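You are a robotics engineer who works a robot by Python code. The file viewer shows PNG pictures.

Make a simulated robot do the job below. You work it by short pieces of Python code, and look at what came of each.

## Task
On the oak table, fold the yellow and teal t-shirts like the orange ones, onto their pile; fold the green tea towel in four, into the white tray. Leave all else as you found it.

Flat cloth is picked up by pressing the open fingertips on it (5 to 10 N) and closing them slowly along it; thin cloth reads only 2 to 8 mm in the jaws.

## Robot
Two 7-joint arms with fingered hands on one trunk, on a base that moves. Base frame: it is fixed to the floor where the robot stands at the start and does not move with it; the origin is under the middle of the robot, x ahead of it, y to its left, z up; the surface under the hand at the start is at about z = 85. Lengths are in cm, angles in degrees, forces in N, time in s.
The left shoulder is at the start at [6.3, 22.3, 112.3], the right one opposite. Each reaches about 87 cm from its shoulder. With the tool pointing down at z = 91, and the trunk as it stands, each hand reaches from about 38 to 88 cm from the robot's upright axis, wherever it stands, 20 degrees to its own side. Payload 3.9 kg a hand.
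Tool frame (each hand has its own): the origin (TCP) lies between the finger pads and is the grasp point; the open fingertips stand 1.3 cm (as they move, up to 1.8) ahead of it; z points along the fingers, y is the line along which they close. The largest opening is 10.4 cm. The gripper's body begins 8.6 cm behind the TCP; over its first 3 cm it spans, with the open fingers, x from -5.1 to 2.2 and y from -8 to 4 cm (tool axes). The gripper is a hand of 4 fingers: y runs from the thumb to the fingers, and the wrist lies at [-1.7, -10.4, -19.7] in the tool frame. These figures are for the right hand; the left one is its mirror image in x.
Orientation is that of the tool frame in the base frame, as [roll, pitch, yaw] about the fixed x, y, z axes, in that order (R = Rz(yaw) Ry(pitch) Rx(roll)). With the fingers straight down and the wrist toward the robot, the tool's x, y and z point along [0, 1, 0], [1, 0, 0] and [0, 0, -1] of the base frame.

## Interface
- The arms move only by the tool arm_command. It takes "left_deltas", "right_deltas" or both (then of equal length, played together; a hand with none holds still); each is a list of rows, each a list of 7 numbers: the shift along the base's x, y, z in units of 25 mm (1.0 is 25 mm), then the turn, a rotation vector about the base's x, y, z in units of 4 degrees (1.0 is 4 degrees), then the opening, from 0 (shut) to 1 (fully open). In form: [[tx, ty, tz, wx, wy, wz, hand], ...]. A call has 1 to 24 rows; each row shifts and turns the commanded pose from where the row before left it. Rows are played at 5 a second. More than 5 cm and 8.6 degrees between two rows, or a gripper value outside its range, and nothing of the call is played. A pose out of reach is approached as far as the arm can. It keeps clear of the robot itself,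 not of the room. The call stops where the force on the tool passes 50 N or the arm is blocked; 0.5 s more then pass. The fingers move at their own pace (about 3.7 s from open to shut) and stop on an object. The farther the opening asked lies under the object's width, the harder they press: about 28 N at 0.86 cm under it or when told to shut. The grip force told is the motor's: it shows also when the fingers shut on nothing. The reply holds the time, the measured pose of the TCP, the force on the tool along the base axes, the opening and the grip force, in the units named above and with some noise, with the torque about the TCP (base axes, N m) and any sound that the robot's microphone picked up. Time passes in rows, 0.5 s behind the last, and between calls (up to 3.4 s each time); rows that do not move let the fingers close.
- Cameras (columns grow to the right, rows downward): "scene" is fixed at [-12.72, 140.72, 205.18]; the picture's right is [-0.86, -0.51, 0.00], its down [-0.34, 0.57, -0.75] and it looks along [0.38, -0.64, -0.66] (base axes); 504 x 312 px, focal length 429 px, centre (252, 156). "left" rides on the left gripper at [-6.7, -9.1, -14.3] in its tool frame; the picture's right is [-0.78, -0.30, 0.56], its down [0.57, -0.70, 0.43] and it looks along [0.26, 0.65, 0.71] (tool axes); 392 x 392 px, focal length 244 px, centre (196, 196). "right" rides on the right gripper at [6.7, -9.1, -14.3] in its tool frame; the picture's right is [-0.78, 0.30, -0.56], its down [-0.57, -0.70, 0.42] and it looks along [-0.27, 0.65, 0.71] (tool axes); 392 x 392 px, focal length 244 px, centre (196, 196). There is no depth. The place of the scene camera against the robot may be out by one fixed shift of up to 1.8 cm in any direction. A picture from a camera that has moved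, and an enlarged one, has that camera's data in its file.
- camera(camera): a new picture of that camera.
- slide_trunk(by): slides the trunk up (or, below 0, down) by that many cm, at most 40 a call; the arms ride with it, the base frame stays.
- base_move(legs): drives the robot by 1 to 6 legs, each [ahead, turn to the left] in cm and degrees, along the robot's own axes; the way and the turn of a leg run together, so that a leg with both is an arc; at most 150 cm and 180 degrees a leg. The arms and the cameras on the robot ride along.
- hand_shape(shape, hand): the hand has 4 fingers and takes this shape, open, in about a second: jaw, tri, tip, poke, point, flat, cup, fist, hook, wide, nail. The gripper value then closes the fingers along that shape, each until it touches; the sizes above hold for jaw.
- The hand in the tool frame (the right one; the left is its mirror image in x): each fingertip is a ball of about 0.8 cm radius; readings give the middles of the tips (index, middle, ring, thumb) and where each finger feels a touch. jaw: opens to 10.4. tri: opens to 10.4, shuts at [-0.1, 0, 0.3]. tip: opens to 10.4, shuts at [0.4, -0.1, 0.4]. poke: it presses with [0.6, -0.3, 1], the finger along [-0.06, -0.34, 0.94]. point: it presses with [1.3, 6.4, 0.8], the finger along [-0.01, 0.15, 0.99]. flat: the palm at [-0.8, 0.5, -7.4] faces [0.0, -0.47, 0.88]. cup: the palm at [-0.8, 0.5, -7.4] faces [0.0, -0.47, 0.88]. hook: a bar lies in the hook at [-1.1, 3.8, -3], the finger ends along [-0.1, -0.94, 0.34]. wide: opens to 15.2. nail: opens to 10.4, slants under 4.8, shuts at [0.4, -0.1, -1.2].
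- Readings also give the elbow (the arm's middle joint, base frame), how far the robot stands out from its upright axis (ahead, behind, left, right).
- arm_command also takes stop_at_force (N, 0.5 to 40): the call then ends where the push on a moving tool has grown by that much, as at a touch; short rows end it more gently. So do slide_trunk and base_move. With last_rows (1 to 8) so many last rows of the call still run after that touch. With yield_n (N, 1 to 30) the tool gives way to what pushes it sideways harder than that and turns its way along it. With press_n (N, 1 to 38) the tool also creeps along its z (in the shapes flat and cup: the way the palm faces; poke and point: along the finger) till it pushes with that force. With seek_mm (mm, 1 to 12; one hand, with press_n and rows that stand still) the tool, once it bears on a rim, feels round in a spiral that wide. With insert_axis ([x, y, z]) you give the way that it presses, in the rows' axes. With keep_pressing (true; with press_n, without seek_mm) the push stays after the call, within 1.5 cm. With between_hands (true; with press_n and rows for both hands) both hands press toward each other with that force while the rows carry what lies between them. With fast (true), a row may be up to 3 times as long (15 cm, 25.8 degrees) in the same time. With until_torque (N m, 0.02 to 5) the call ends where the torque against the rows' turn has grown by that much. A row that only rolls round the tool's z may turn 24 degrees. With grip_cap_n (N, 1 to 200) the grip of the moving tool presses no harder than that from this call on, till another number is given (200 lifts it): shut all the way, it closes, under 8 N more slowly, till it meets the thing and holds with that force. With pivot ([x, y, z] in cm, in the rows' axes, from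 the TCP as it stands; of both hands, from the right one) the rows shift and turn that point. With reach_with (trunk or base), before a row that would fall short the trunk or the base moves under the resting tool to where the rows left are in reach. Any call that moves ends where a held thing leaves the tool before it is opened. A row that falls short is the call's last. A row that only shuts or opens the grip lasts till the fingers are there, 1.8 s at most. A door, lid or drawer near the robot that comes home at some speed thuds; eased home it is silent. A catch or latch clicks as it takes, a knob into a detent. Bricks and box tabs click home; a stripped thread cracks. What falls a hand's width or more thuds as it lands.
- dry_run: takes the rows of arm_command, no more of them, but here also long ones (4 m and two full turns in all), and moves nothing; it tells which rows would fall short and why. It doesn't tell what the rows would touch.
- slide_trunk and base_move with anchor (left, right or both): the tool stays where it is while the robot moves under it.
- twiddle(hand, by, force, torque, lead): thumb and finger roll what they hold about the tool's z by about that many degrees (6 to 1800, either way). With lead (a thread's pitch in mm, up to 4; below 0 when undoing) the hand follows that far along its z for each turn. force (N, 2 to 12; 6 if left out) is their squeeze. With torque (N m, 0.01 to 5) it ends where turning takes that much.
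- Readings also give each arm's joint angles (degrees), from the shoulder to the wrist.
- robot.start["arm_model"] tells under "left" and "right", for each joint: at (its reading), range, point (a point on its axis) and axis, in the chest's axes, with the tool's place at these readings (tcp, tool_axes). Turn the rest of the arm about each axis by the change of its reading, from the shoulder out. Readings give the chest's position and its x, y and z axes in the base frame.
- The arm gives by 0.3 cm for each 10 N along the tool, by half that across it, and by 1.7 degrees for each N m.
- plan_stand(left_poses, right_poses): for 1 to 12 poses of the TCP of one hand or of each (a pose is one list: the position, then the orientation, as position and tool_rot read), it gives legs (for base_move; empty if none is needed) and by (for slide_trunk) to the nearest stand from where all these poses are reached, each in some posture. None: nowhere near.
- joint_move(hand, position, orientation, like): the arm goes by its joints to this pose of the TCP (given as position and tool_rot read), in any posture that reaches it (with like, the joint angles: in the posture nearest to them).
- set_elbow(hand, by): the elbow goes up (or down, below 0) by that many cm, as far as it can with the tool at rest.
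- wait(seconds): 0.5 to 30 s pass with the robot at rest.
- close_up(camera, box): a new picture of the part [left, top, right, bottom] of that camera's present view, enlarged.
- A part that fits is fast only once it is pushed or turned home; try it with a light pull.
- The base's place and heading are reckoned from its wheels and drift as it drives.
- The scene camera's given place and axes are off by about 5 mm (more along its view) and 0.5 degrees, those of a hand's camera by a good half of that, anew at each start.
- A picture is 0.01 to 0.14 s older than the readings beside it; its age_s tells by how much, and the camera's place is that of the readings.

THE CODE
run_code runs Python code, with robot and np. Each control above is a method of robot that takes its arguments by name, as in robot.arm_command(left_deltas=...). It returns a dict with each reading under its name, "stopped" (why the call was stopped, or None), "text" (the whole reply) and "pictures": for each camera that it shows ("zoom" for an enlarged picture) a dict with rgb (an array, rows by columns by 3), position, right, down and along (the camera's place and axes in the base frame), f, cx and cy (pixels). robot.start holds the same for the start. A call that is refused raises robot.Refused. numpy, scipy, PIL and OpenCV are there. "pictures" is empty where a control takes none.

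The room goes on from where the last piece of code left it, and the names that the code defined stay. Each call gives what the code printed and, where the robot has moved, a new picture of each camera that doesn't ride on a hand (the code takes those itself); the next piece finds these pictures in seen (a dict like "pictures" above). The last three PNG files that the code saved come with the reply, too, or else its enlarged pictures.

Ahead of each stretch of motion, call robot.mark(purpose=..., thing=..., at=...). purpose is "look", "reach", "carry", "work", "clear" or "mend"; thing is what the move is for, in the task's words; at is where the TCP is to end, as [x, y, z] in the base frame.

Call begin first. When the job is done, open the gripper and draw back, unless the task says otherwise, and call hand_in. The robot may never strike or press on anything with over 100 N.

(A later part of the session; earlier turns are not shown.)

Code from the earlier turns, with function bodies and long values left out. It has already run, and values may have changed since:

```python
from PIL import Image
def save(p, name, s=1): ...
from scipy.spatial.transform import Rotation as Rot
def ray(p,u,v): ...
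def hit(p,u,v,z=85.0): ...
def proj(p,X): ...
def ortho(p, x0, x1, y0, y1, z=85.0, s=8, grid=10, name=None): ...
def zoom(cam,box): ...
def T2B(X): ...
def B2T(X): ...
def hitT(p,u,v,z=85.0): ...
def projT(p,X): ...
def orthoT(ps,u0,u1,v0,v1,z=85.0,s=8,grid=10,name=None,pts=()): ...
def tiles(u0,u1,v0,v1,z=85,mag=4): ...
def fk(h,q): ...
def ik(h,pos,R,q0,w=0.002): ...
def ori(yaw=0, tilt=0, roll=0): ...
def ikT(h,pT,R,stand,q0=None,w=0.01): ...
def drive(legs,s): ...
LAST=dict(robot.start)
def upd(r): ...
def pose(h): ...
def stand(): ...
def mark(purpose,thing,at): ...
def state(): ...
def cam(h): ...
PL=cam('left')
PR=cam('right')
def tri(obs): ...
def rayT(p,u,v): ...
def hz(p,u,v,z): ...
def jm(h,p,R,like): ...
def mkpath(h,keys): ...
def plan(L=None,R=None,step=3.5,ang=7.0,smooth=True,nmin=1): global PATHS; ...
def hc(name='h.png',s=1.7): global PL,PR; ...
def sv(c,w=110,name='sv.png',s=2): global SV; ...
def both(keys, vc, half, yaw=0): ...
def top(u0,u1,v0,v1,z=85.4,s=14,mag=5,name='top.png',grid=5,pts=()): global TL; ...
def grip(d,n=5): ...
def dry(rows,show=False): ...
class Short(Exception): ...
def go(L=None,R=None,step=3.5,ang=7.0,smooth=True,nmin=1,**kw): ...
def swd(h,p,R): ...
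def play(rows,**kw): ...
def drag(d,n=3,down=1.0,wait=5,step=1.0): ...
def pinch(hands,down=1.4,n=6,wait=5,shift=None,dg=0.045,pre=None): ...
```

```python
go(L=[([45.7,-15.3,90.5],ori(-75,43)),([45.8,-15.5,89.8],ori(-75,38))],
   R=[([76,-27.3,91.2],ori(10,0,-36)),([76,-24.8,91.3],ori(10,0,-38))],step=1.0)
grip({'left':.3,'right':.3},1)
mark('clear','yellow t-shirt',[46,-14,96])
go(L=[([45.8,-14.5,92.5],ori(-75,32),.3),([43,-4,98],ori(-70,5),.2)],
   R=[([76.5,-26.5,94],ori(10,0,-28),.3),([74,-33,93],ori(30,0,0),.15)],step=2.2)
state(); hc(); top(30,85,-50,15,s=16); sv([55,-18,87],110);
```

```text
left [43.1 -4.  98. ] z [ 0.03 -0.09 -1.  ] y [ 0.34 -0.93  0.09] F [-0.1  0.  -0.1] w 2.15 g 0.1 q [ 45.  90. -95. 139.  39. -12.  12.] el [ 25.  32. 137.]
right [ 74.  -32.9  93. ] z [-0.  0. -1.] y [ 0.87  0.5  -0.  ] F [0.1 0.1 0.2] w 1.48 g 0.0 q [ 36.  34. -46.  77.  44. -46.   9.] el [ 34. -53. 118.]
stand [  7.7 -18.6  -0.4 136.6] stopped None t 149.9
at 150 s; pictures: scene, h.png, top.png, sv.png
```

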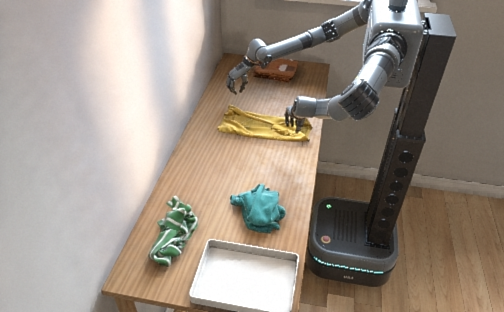

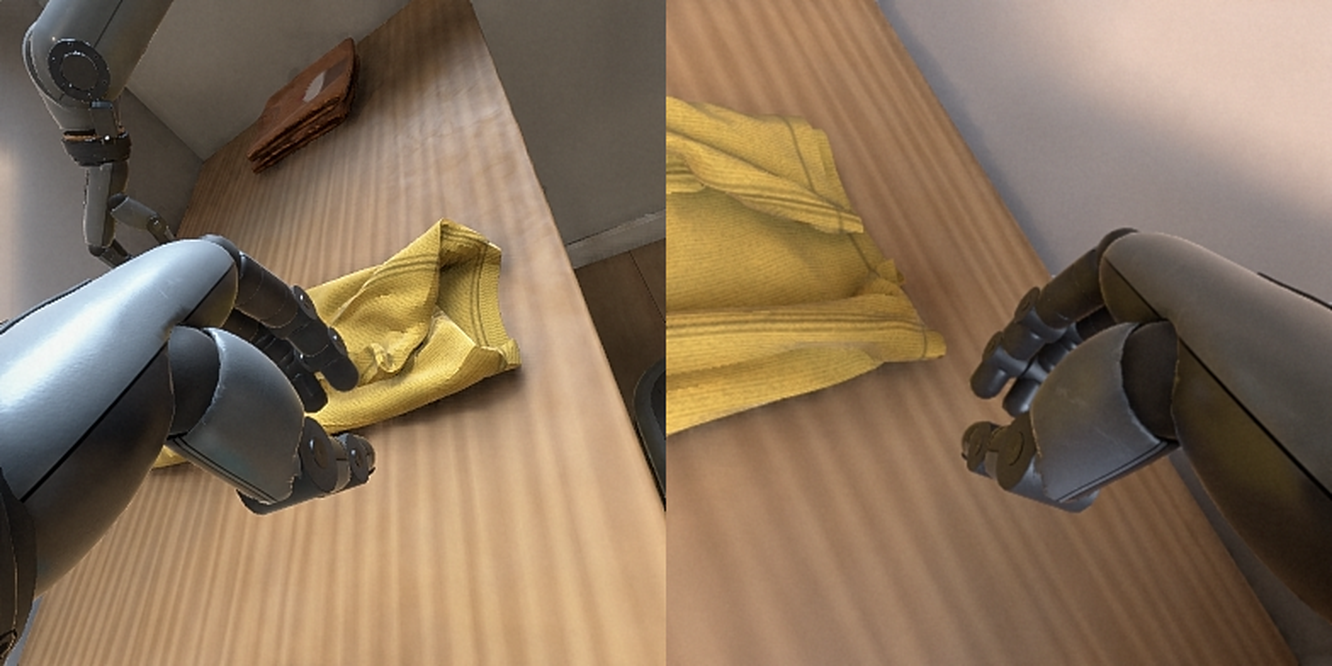

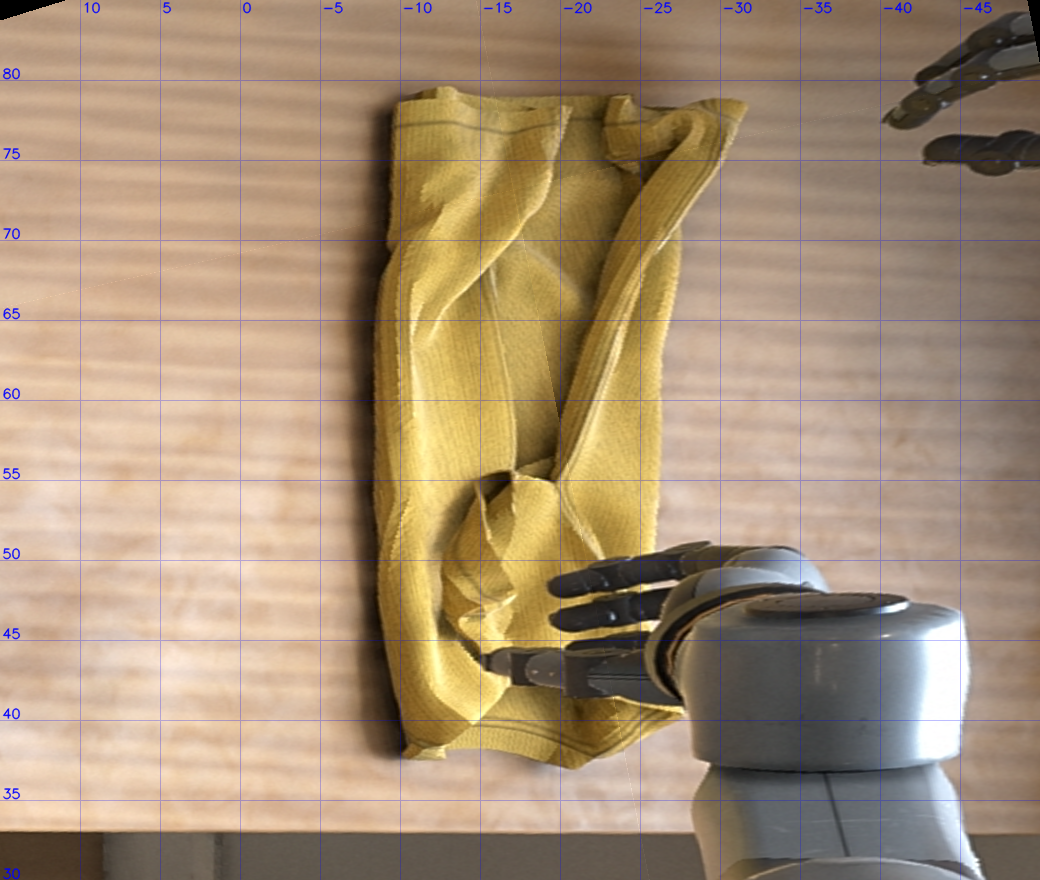

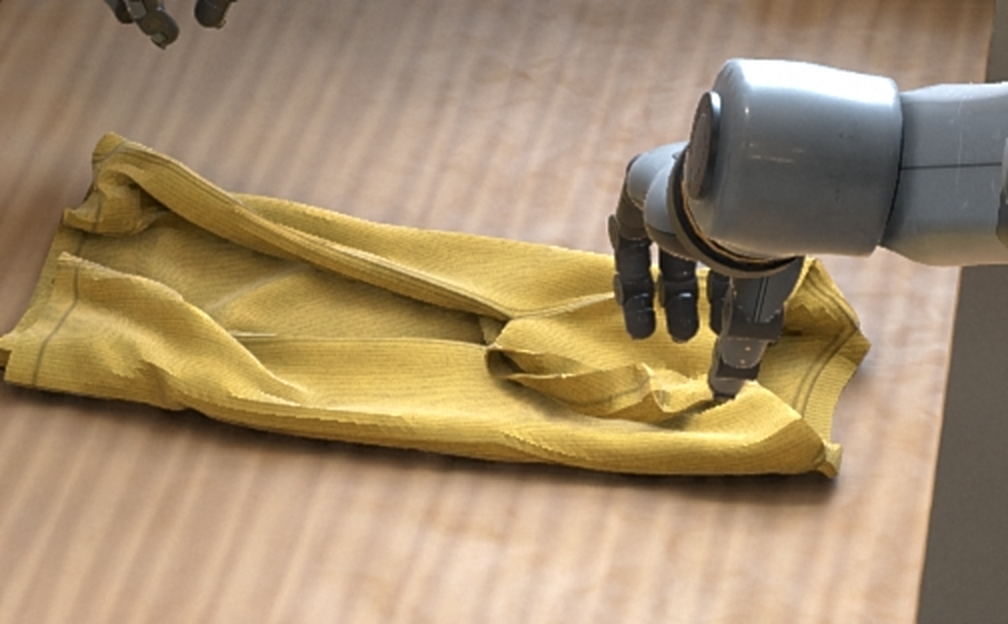

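```python
ZR=zoom('right',[20,120,190,290]); save(ZR,'a.png',2)
def epi(pa,ua,va,pb,zs=(85.3,86.3,87.3,88.3,89.3,91)):
    return [(z,hz(pa,ua,va,z)[:2].round(1).tolist(),(projT(pb,hz(pa,ua,va,z))*2).round(0).tolist()) for z in zs]
print(tri([rayT(SV,108/2,135/2),rayT(PR,(943-666.4)/1.7,350/1.7)]))
print(epi(SV,230/2,205/2,ZR)); print(epi(SV,300/2,245/2,ZR))
```

```text
(array([ 77.55847705, -28.42548593,  87.48153594]), [0.11, 0.11])
[(85.3, [70.7, -26.6], [302.0, 481.0]), (86.3, [70.4, -25.2], [264.0, 407.0]), (87.3, [70.1, -23.9], [222.0, 326.0]), (88.3, [69.8, -22.5], [177.0, 239.0]), (89.3, [69.5, -21.1], [129.0, 144.0]), (91, [69.0, -18.8], [35.0, -37.0])]
[(85.3, [66.5, -23.9], [-18.0, 443.0]), (86.3, [66.2, -22.5], [-73.0, 356.0]), (87.3, [65.9, -21.2], [-133.0, 262.0]), (88.3, [65.7, -19.8], [-198.0, 159.0]), (89.3, [65.4, -18.5], [-269.0, 46.0]), (91, [64.9, -16.2], [-408.0, -174.0])]
at 150 s; pictures: a.png
```

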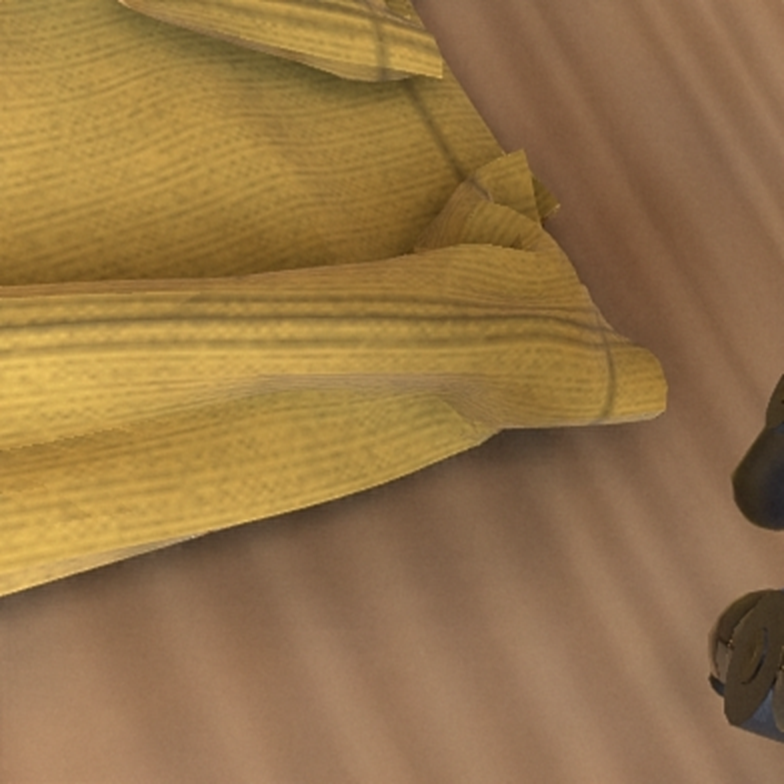

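```python
mark('work','yellow t-shirt',[75,-20,88])
go(L=[([47,-13,94],ori(-70,0),.1),([49,-17.5,89.4],ori(-70,0),.1),([49,-15.5,88.7],ori(-70,0),.1),([49,-12.5,88.6],ori(-70,0),.1),([49,-9,88.8],ori(-70,0),.1),([48,-6,92],ori(-65,0),.1)],
   R=[([75,-32.5,89],ori(35,0),.1),([75,-31,87.0],ori(35,0),.1),([75,-27.3,87.4],ori(35,0),.1),([75,-24,88.5],ori(35,0),.1),([75,-20.5,88.1],ori(35,0),.1),([75,-20,90.5],ori(35,0),.1)],step=1.6)
state(); hc(); top(30,85,-50,15,s=16); sv([58,-18,87],110);
```

```text
left [47.9 -6.  92. ] z [ 0.  0. -1.] y [ 0.42 -0.91 -0.  ] F [ 0.3  0.1 -0.4] w 1.07 g 0.0 q [ 41.  73. -89. 124.  35. -22.  19.] el [ 29.  29. 130.]
right [ 75.  -20.1  90.5] z [ 0.  0. -1.] y [0.82 0.58 0.  ] F [ 0.2 -0.2  0.2] w 1.04 g 0.2 q [ 44.  16. -51.  60.  39. -43.  10.] el [ 37. -44. 118.]
stand [  7.7 -18.6  -0.4 136.6] stopped None t 154.6
at 155 s; pictures: scene, h.png, top.png, sv.png
```

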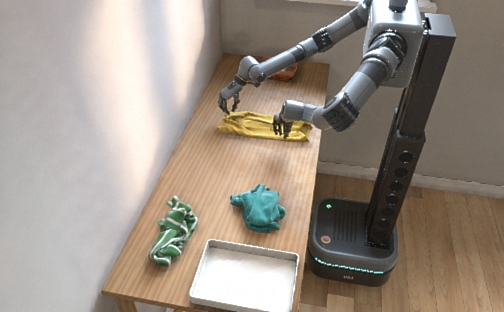

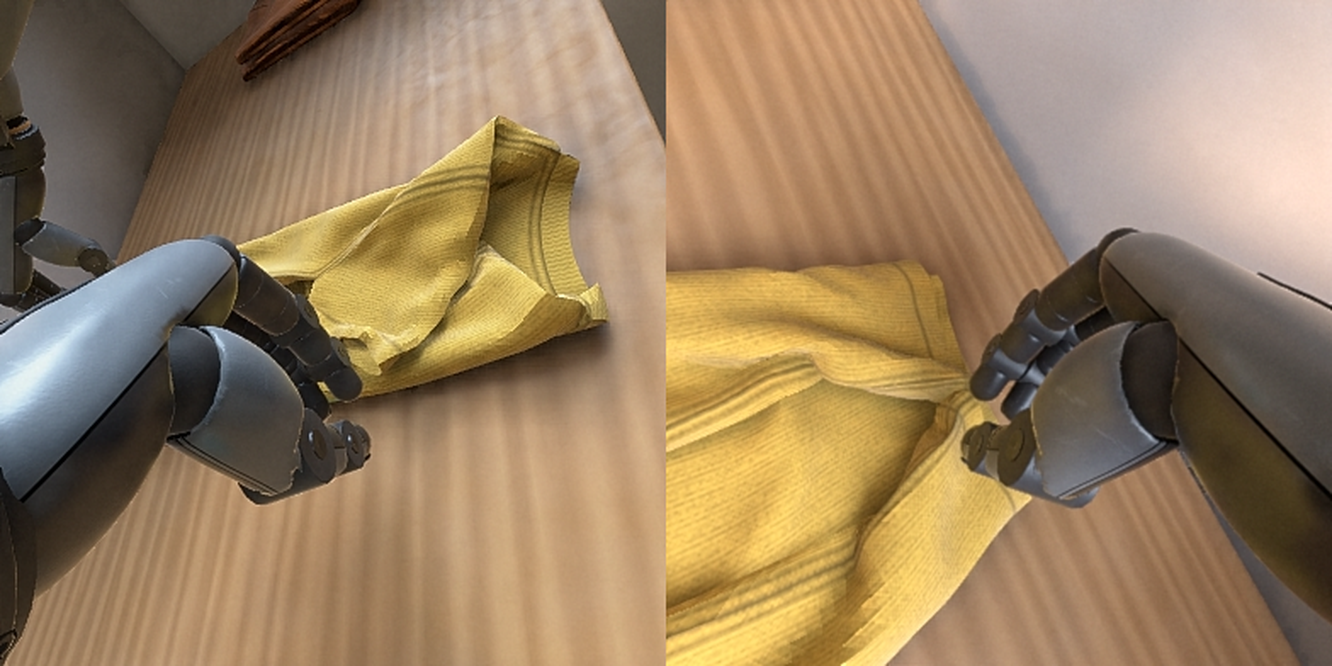

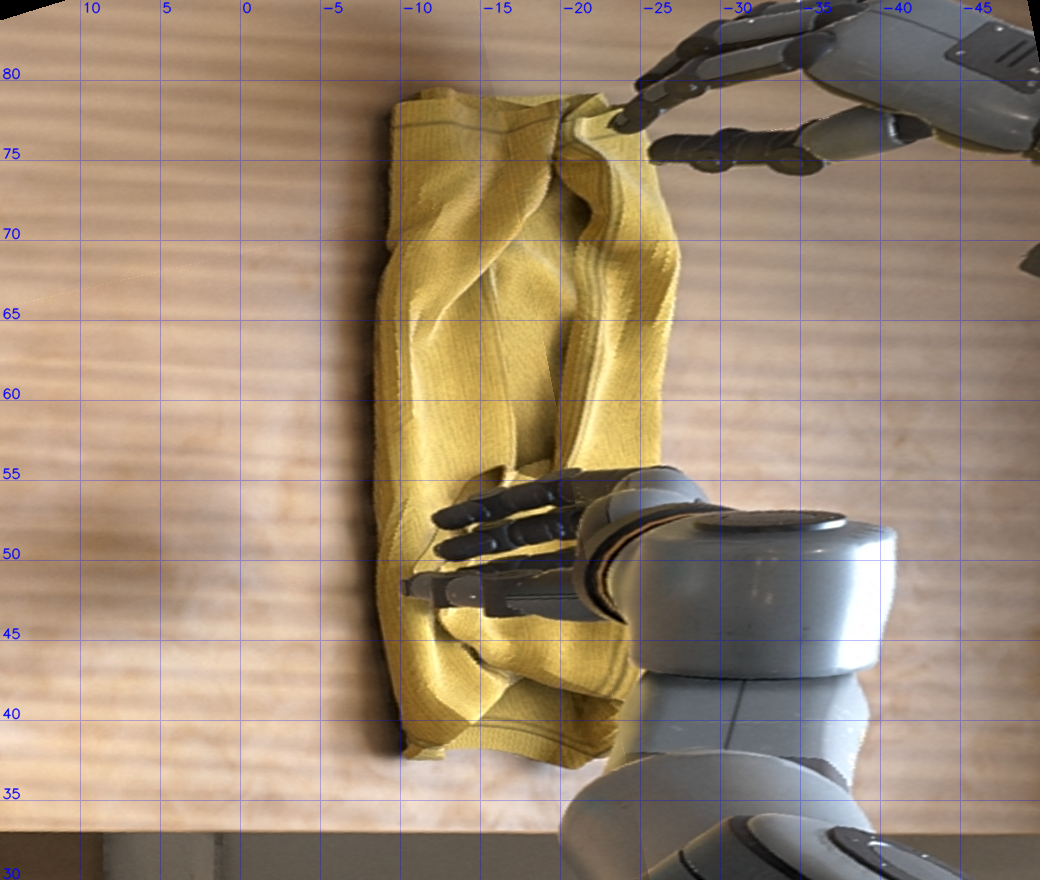

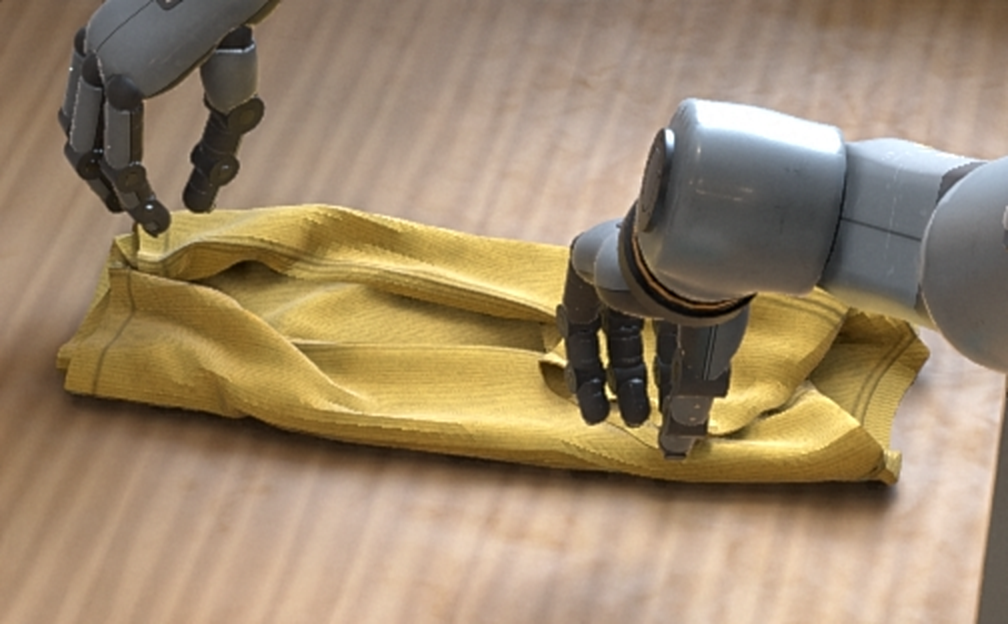

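```python
mark('reach','yellow t-shirt',[41,-16.5,87])
go(L=[([44,-12,92],ori(-55,0),0),([41,-16.5,89.3],ori(-45,0),0)],R=[([75,-19.5,90],ori(35,0),0),([75.5,-19,89],ori(35,0),0)],step=2)
mark('work','yellow t-shirt',[38,-16.5,87])
drag({'left':(-3.2,0),'right':(0,0)},n=5,down=1.6,wait=6,step=.55)
hc(); top(30,85,-50,15,s=16);
```

```text
left [ 38.1 -16.6  86.7] z [ 0.01 -0.   -1.  ] y [ 0.7  -0.71  0.01] F [ 3.3 -0.5  5.6] w 0.0 g 28.1 q [  9.  48. -79. 120. -12. -46.  50.] el [ 20.  23. 116.]
right [ 75.5 -18.9  86.6] z [ 0.  0. -1.] y [0.82 0.57 0.  ] F [-0.7 -0.6  4.8] w 0.0 g 27.9 q [ 47.   9. -53.  46.  41. -36.   6.] el [ 38. -40. 118.]
stand [  7.7 -18.6  -0.4 136.6] stopped None t 159.5
at 161 s; pictures: scene, h.png, top.png
```

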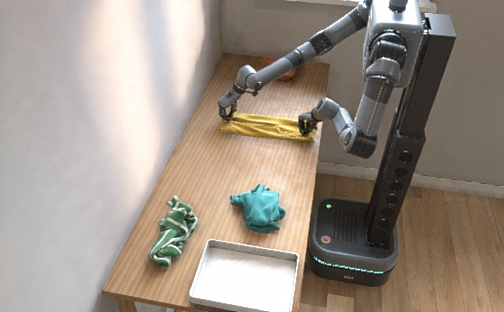

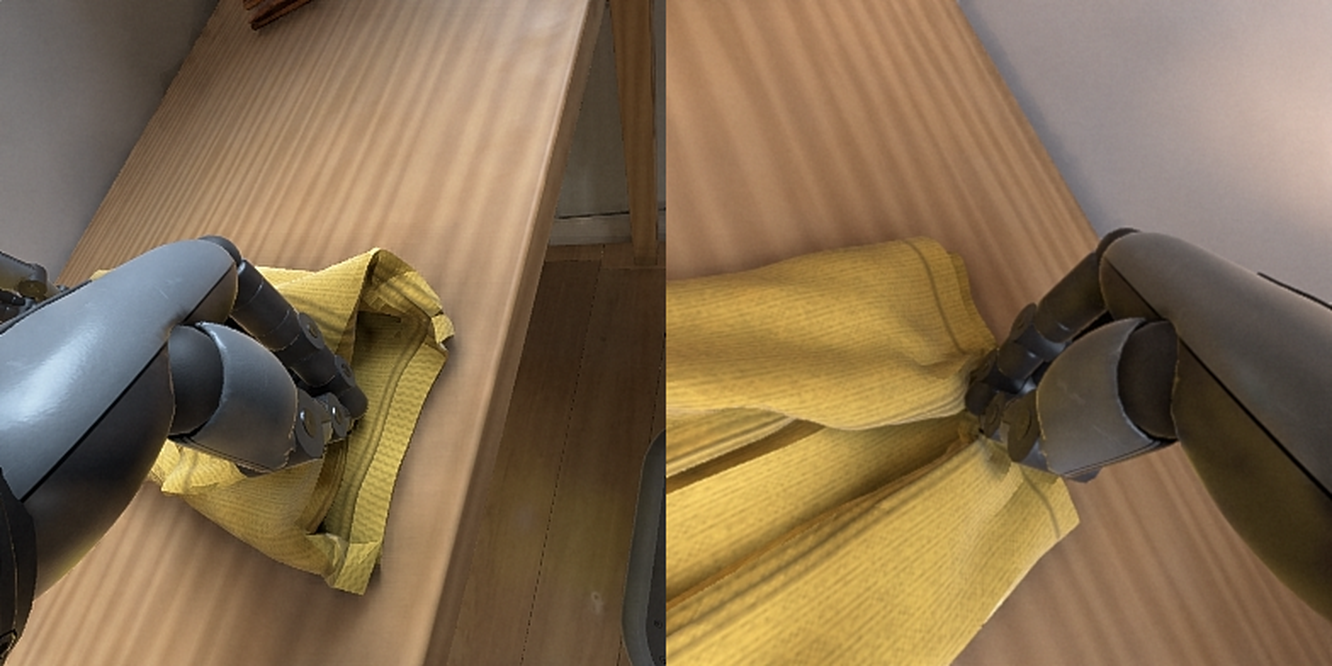

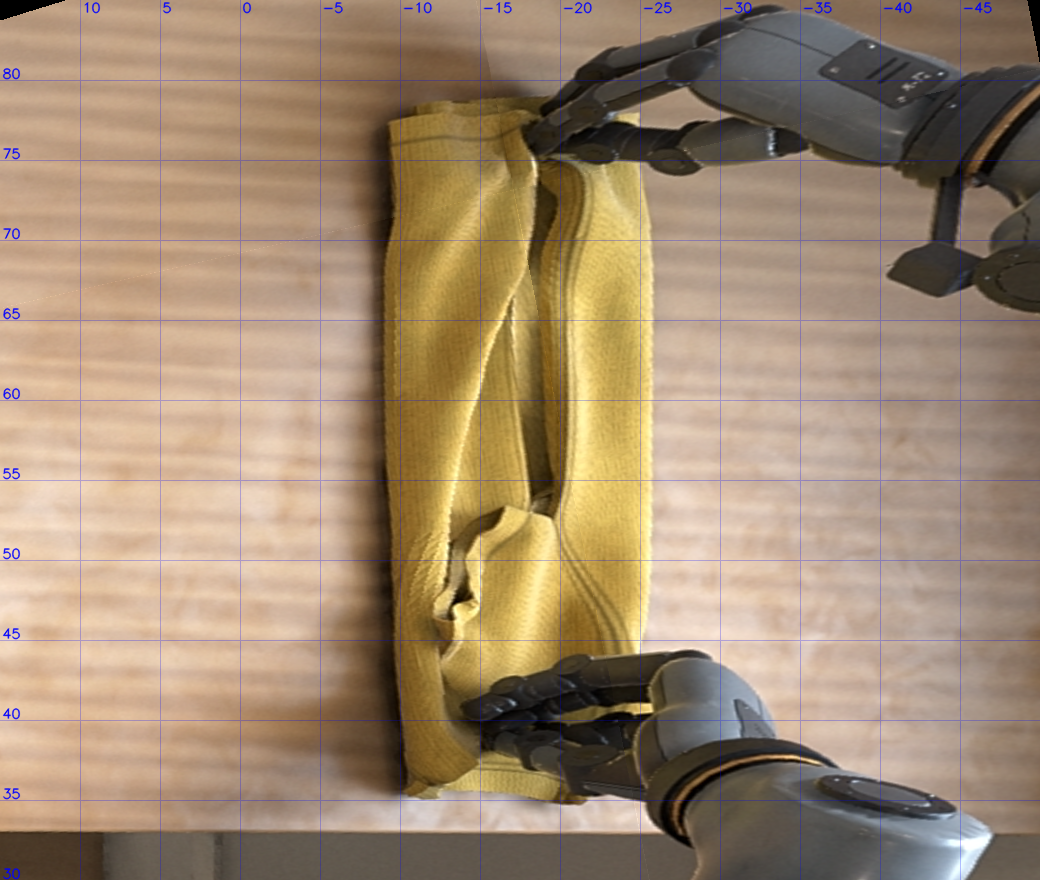

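```python
def oriP(yaw,pitch=0,roll=0):
    return (Rot.from_euler('y',-pitch,degrees=True)*Rot.from_euler('x',roll,degrees=True)).as_matrix()@ori(yaw,0)
mark('reach','yellow t-shirt',[75.8,-11,90])
go(L=[([39.5,-15.5,90.5],ori(-43,0),.05),([56,-7,96],ori(-30,0),.3),([74,-8.5,100],ori(-22,0),.42)],
   R=[([75.3,-19.5,90.5],ori(33,0),.05),([74.5,-24,96],ori(27,0),.3),([74.5,-25.5,100],ori(22,0),.42)],step=3.2)
r=upd(robot.base_move(legs=[[-7,0]],anchor='both')); print(r['stopped'])
r=upd(robot.slide_trunk(by=-9)); print(r['stopped'])
state(); hc(s=2)
a=orthoT(PL,62,87,-30,-5,z=86,s=28,grid=5);b=orthoT(PR,62,87,-30,-5,z=86,s=28,grid=5)
Image.fromarray(np.hstack([a,b])).save('a.png')
top(30,85,-50,15,s=16);
```

```text
None
None
left [73.8 -8.5 90.8] z [-0. -0. -1.] y [ 0.93 -0.37 -0.  ] F [ 0.3 -0.  -0.1] w 4.35 g 0.0 q [ 56.  34. -63.  68.  50. -45.  29.] el [ 34.  13. 116.]
right [ 74.4 -25.5  90.9] z [-0.  0. -1.] y [ 0.93  0.38 -0.  ] F [ 0.2 -0.2  0.2] w 4.38 g 0.2 q [ 51.  18. -43.  59.  37. -53.  17.] el [ 33. -44. 112.]
stand [  0.6 -18.1  -1.1 127.7] stopped None t 168.5
at 168 s; pictures: scene, h.png, a.png, top.png
```

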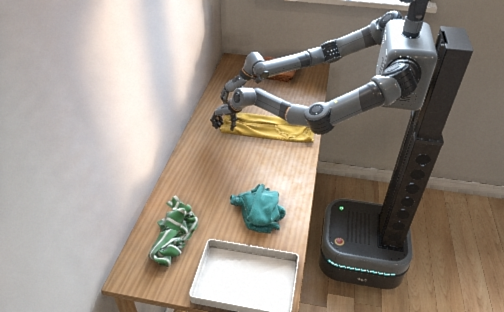

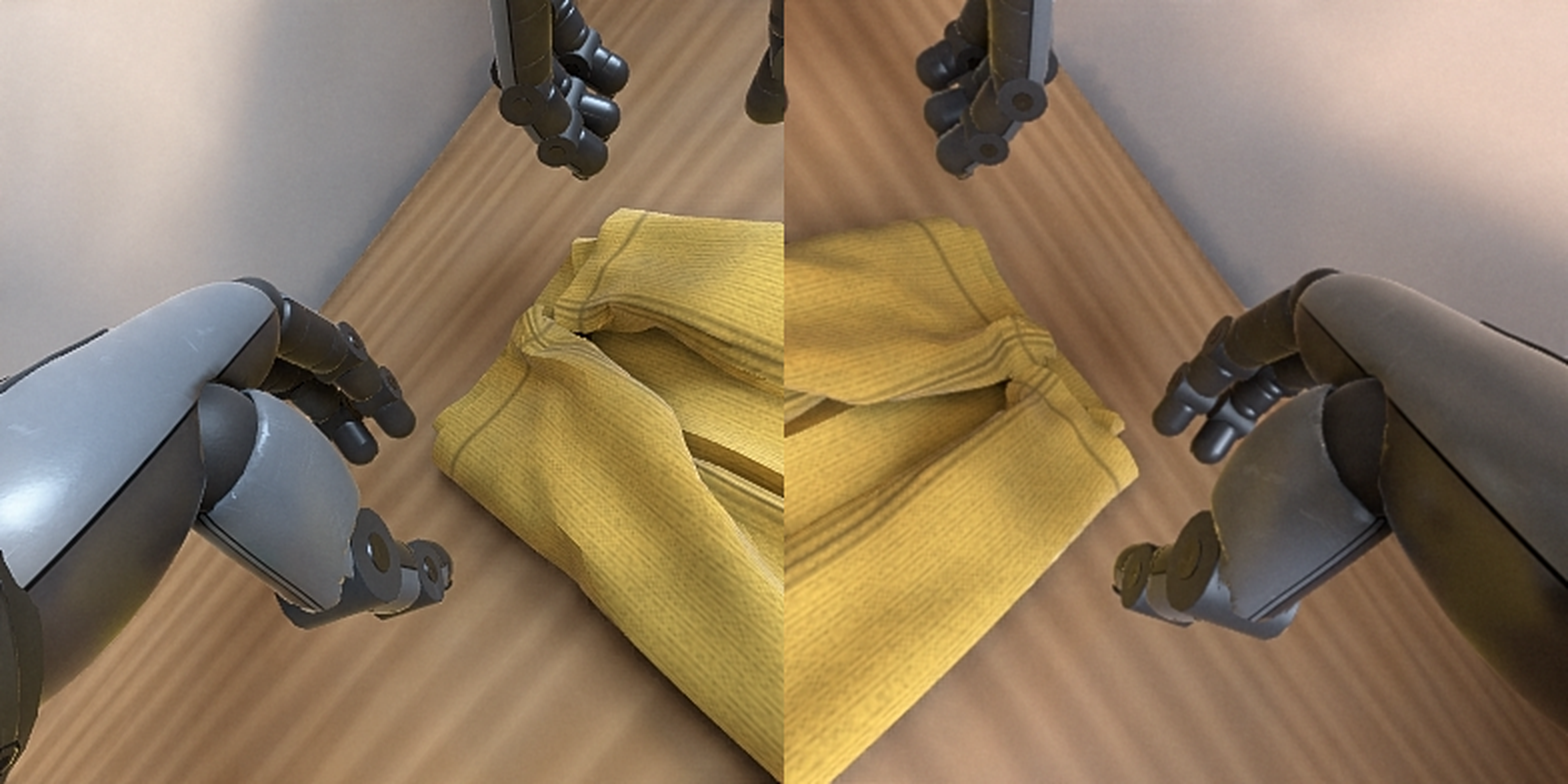

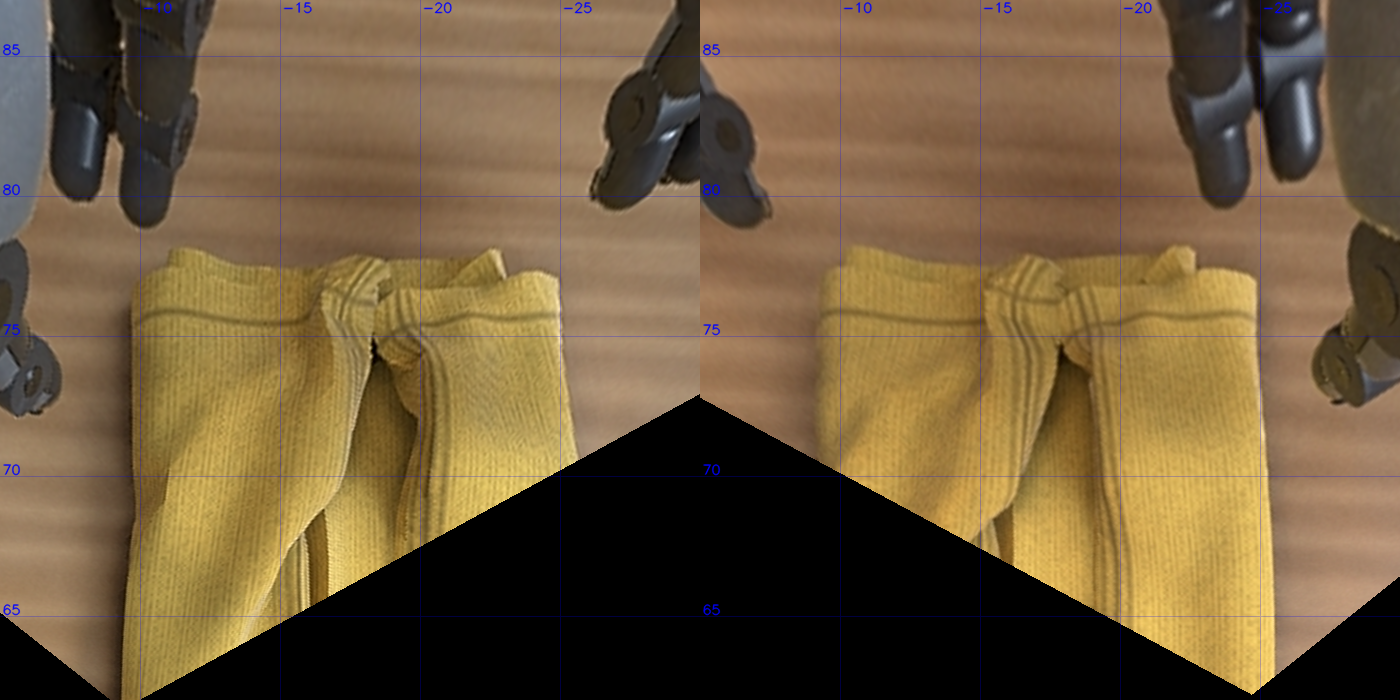

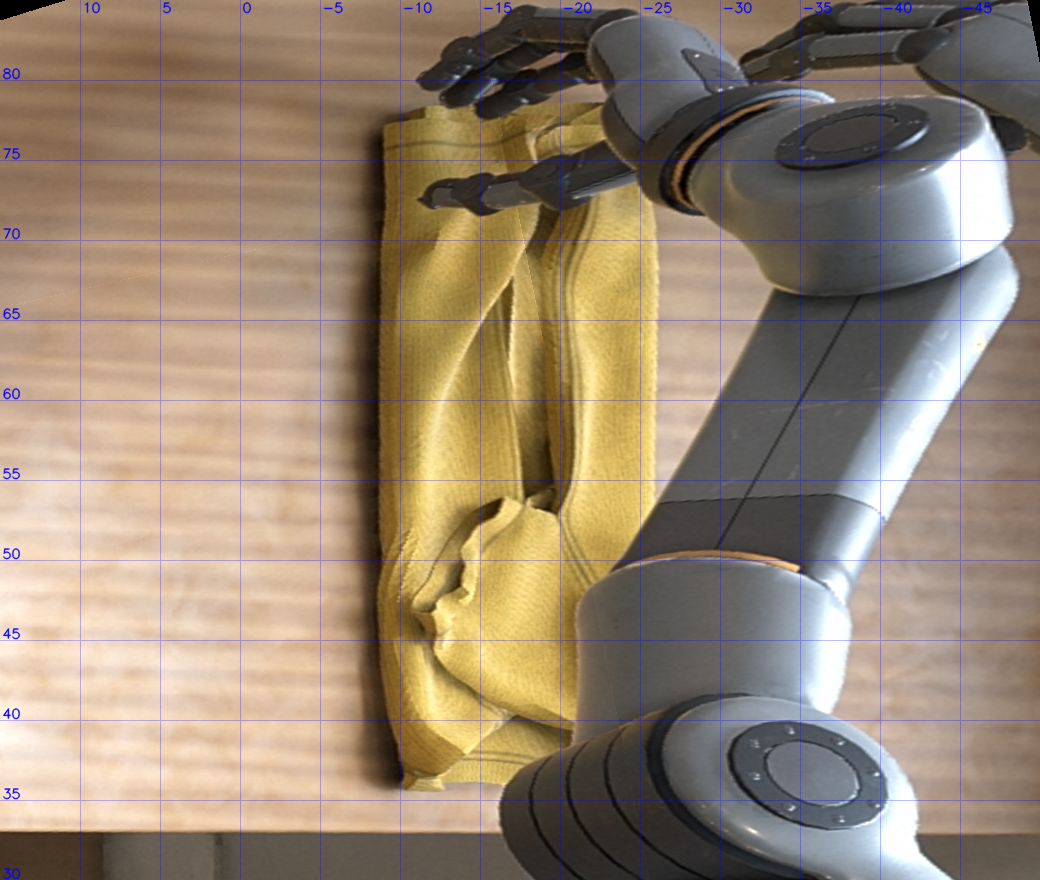

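```python
go(L=[([75.6,-11.7,88.8],ori(-21,0),.42)],R=[([75.6,-22.8,88.8],ori(21,0),.42)],step=1.5)
pinch(['left','right'],down=1.6,n=7,shift={'left':[-.6,.3,0],'right':[-.6,-.3,0]})
mark('work','yellow t-shirt',[57,-11,101])
go(L=[([74.8,-11.3,90],oriP(-21,3)),([72,-11.1,95],oriP(-21,12))],R=[([74.8,-23.2,90],oriP(21,3)),([72,-23.4,95],oriP(21,12))],step=1.8)
state(); hc(); sv([60,-17,90],120);
```

```text
left [ 75.1 -11.6  86.4] z [ 0.01 -0.01 -1.  ] y [ 0.93 -0.36  0.01] F [ 1.5 -1.2  8.1] w 0.7 g 28.1 q [ 58.  23. -65.  52.  49. -39.  28.] el [ 35.   8. 115.]
right [ 75.1 -22.9  86.4] z [ 0.01  0.01 -1.  ] y [0.93 0.36 0.01] F [1.9 1.7 7.3] w 0.64 g 27.8 q [ 54.  10. -46.  43.  36. -44.  17.] el [ 33. -40. 113.]
stand [  0.6 -18.1  -1.1 127.6] stopped None t 175.9
left [ 71.8 -11.   94.4] z [ 0.2   0.01 -0.98] y [ 0.92 -0.36  0.19] F [-0.2 -3.  -0.6] w 0.58 g 27.9 q [ 49.  38. -60.  84.  25. -46.  46.] el [ 32.  16. 114.]
right [ 71.8 -23.5  94.5] z [ 0.2  -0.   -0.98] y [0.92 0.35 0.18] F [ 0.4  3.2 -0.1] w 0.52 g 28.6 q [ 41.  22. -42.  79.  18. -53.  29.] el [ 29. -47. 109.]
stand [  0.6 -18.1  -1.1 127.6] stopped None t 177.6
at 178 s; pictures: scene, h.png, sv.png
```

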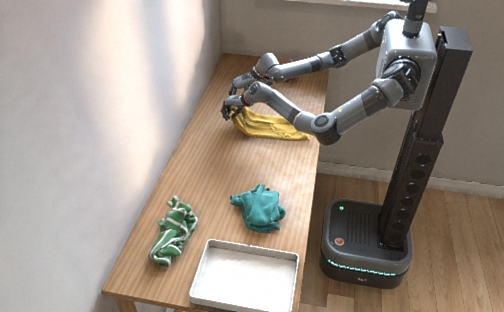

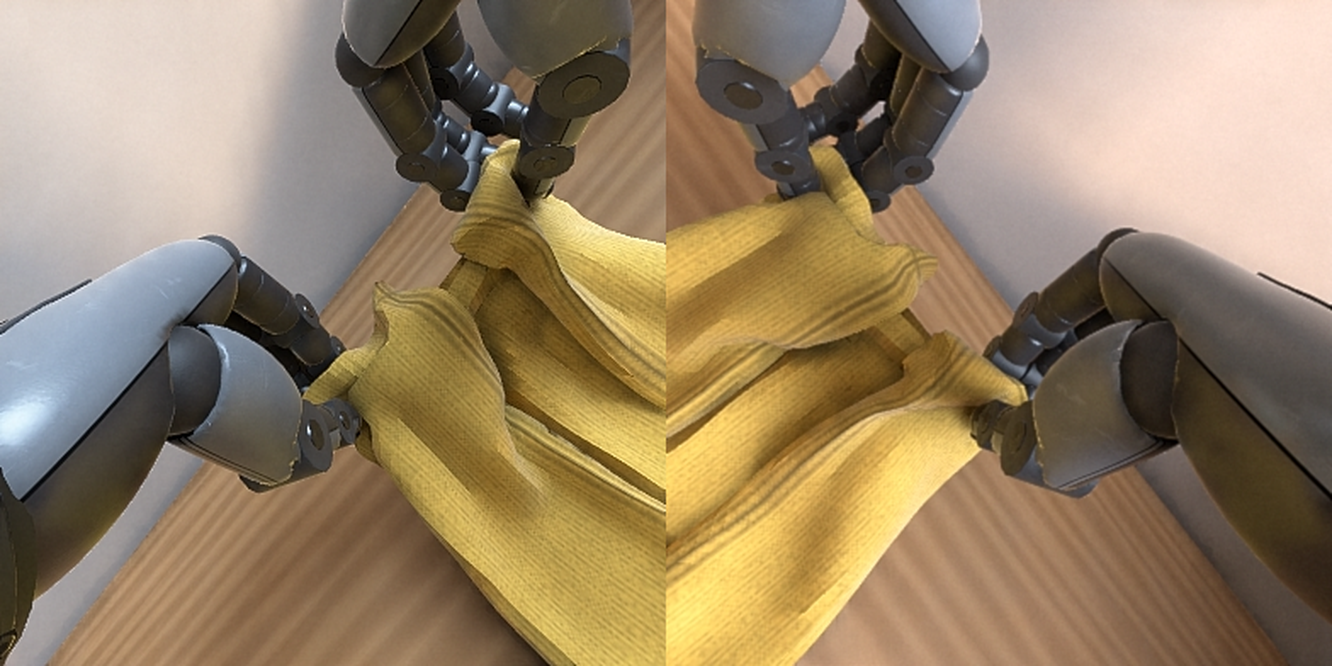

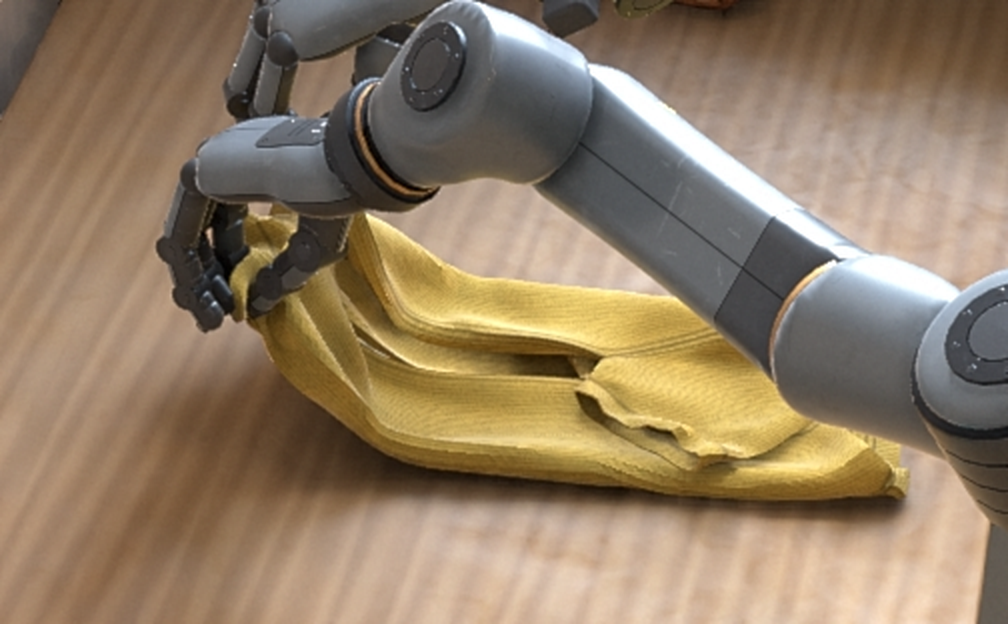

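```python
def bothP(keys,vc,half,yaw):
    L=[([k[0],vc+half,k[1]],oriP(-yaw,k[2]),k[3] if len(k)>3 else None) for k in keys]
    R=[([k[0],vc-half,k[1]],oriP(yaw,k[2]),k[3] if len(k)>3 else None) for k in keys]
    return dict(L=L,R=R)
mark('work','yellow t-shirt',[43.5,-11,94.5])
go(**bothP([(65,99.8,28),(57,101.5,42),(49,99,52),(43.5,94.5,55)],-17.0,5.9,21),step=2.2)
state(); hc(); sv([50,-17,90],100); top(30,70,-40,5,s=20);
```

```text
left [ 43.6 -11.   94.4] z [ 0.82  0.   -0.58] y [ 0.54 -0.36  0.76] F [ 0.8 -1.3 -0.4] w 0.35 g 27.3 q [ -0.  50. -64. 116. -83. -56.  97.] el [  9.  25. 107.]
right [ 43.6 -22.9  94.5] z [ 0.82 -0.   -0.57] y [0.54 0.36 0.76] F [-0.   1.2  0.2] w 0.49 g 28.0 q [-15.  35. -49. 113. -96. -39.  94.] el [  1. -55. 103.]
stand [  0.6 -18.1  -1.1 127.6] stopped None t 181.7
at 182 s; pictures: scene, h.png, sv.png, top.png
```

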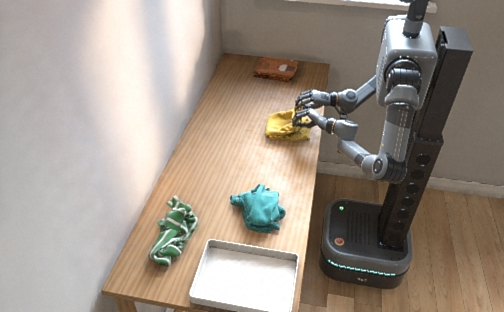

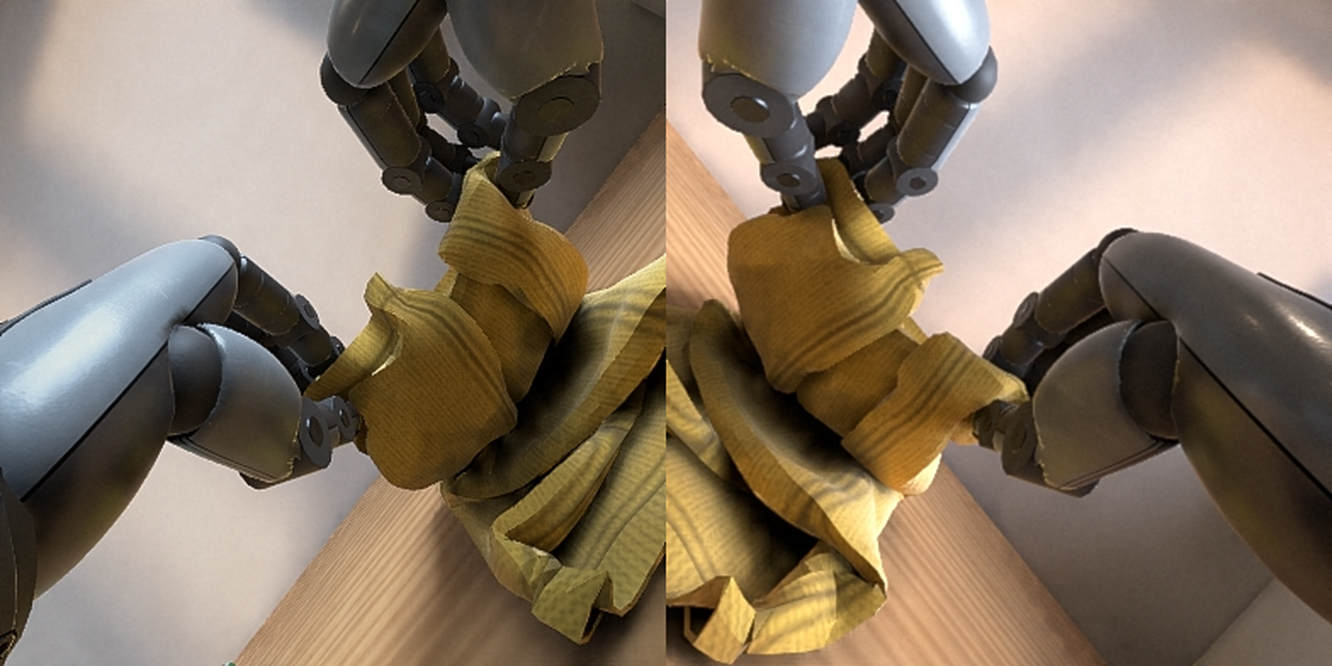

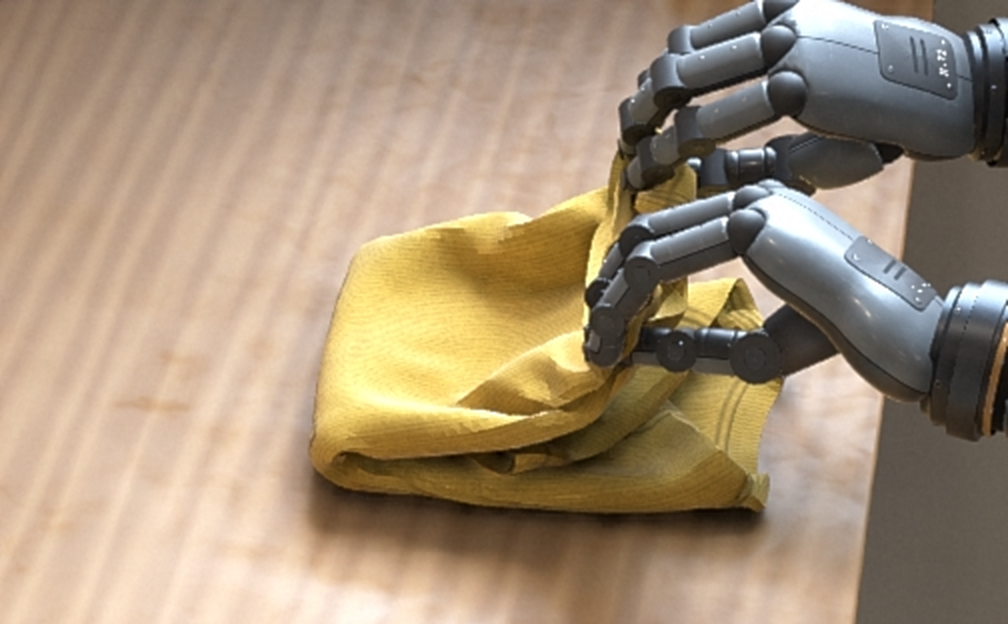

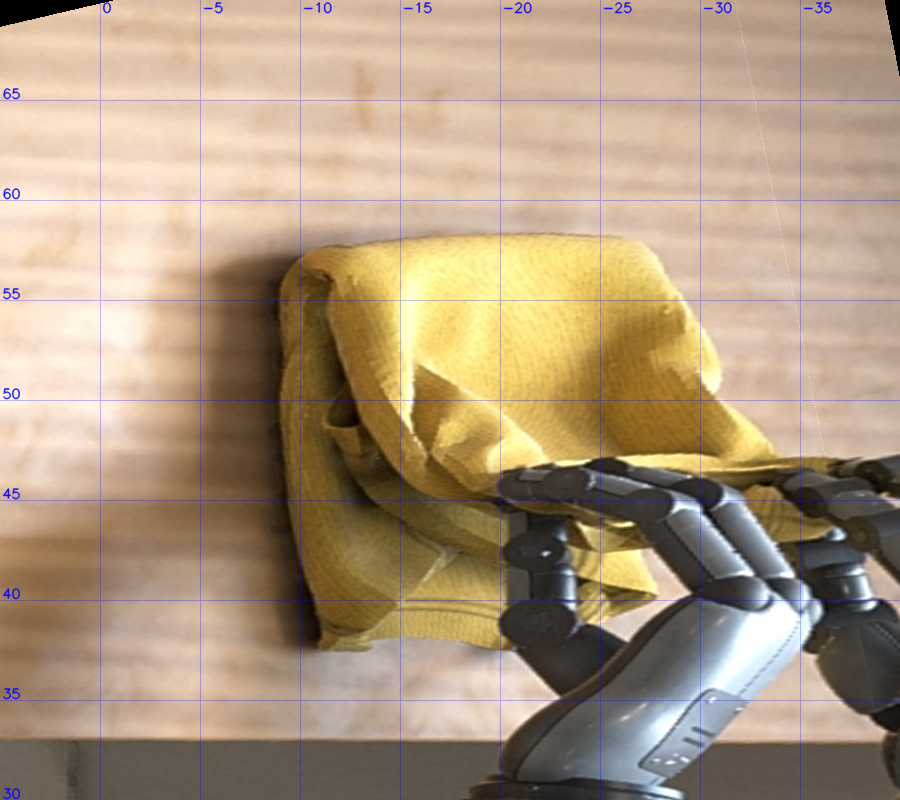

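```python
go(**bothP([(41.3,91.3,50)],-17.0,5.9,21),step=1.2)
grip({'left':.3,'right':.3},1)
mark('clear','yellow t-shirt',[35.5,-11,89.5])
go(**bothP([(39.5,90.3,38,.3),(37,89.5,28,.3),(35,89.3,25,.3)],-17.0,6.0,21),step=1.2)
state(); hc(); sv([50,-17,90],100); top(30,70,-40,5,s=20);
```

```text
left [ 35.  -11.   89.3] z [ 0.42  0.   -0.91] y [ 0.85 -0.36  0.4 ] F [0.5 0.2 0.1] w 3.31 g 0.1 q [ -9.  53. -68. 130. -54. -57.  76.] el [  5.  26. 108.]
right [ 35.  -23.   89.3] z [ 0.42  0.   -0.91] y [0.85 0.35 0.4 ] F [ 0.2 -0.4  0.4] w 3.1 g 0.0 q [-27.  33. -55. 127. -56. -43.  54.] el [ -5. -53. 105.]
stand [  0.6 -18.1  -1.1 127.6] stopped None t 186.3
at 188 s; pictures: scene, h.png, sv.png, top.png
```

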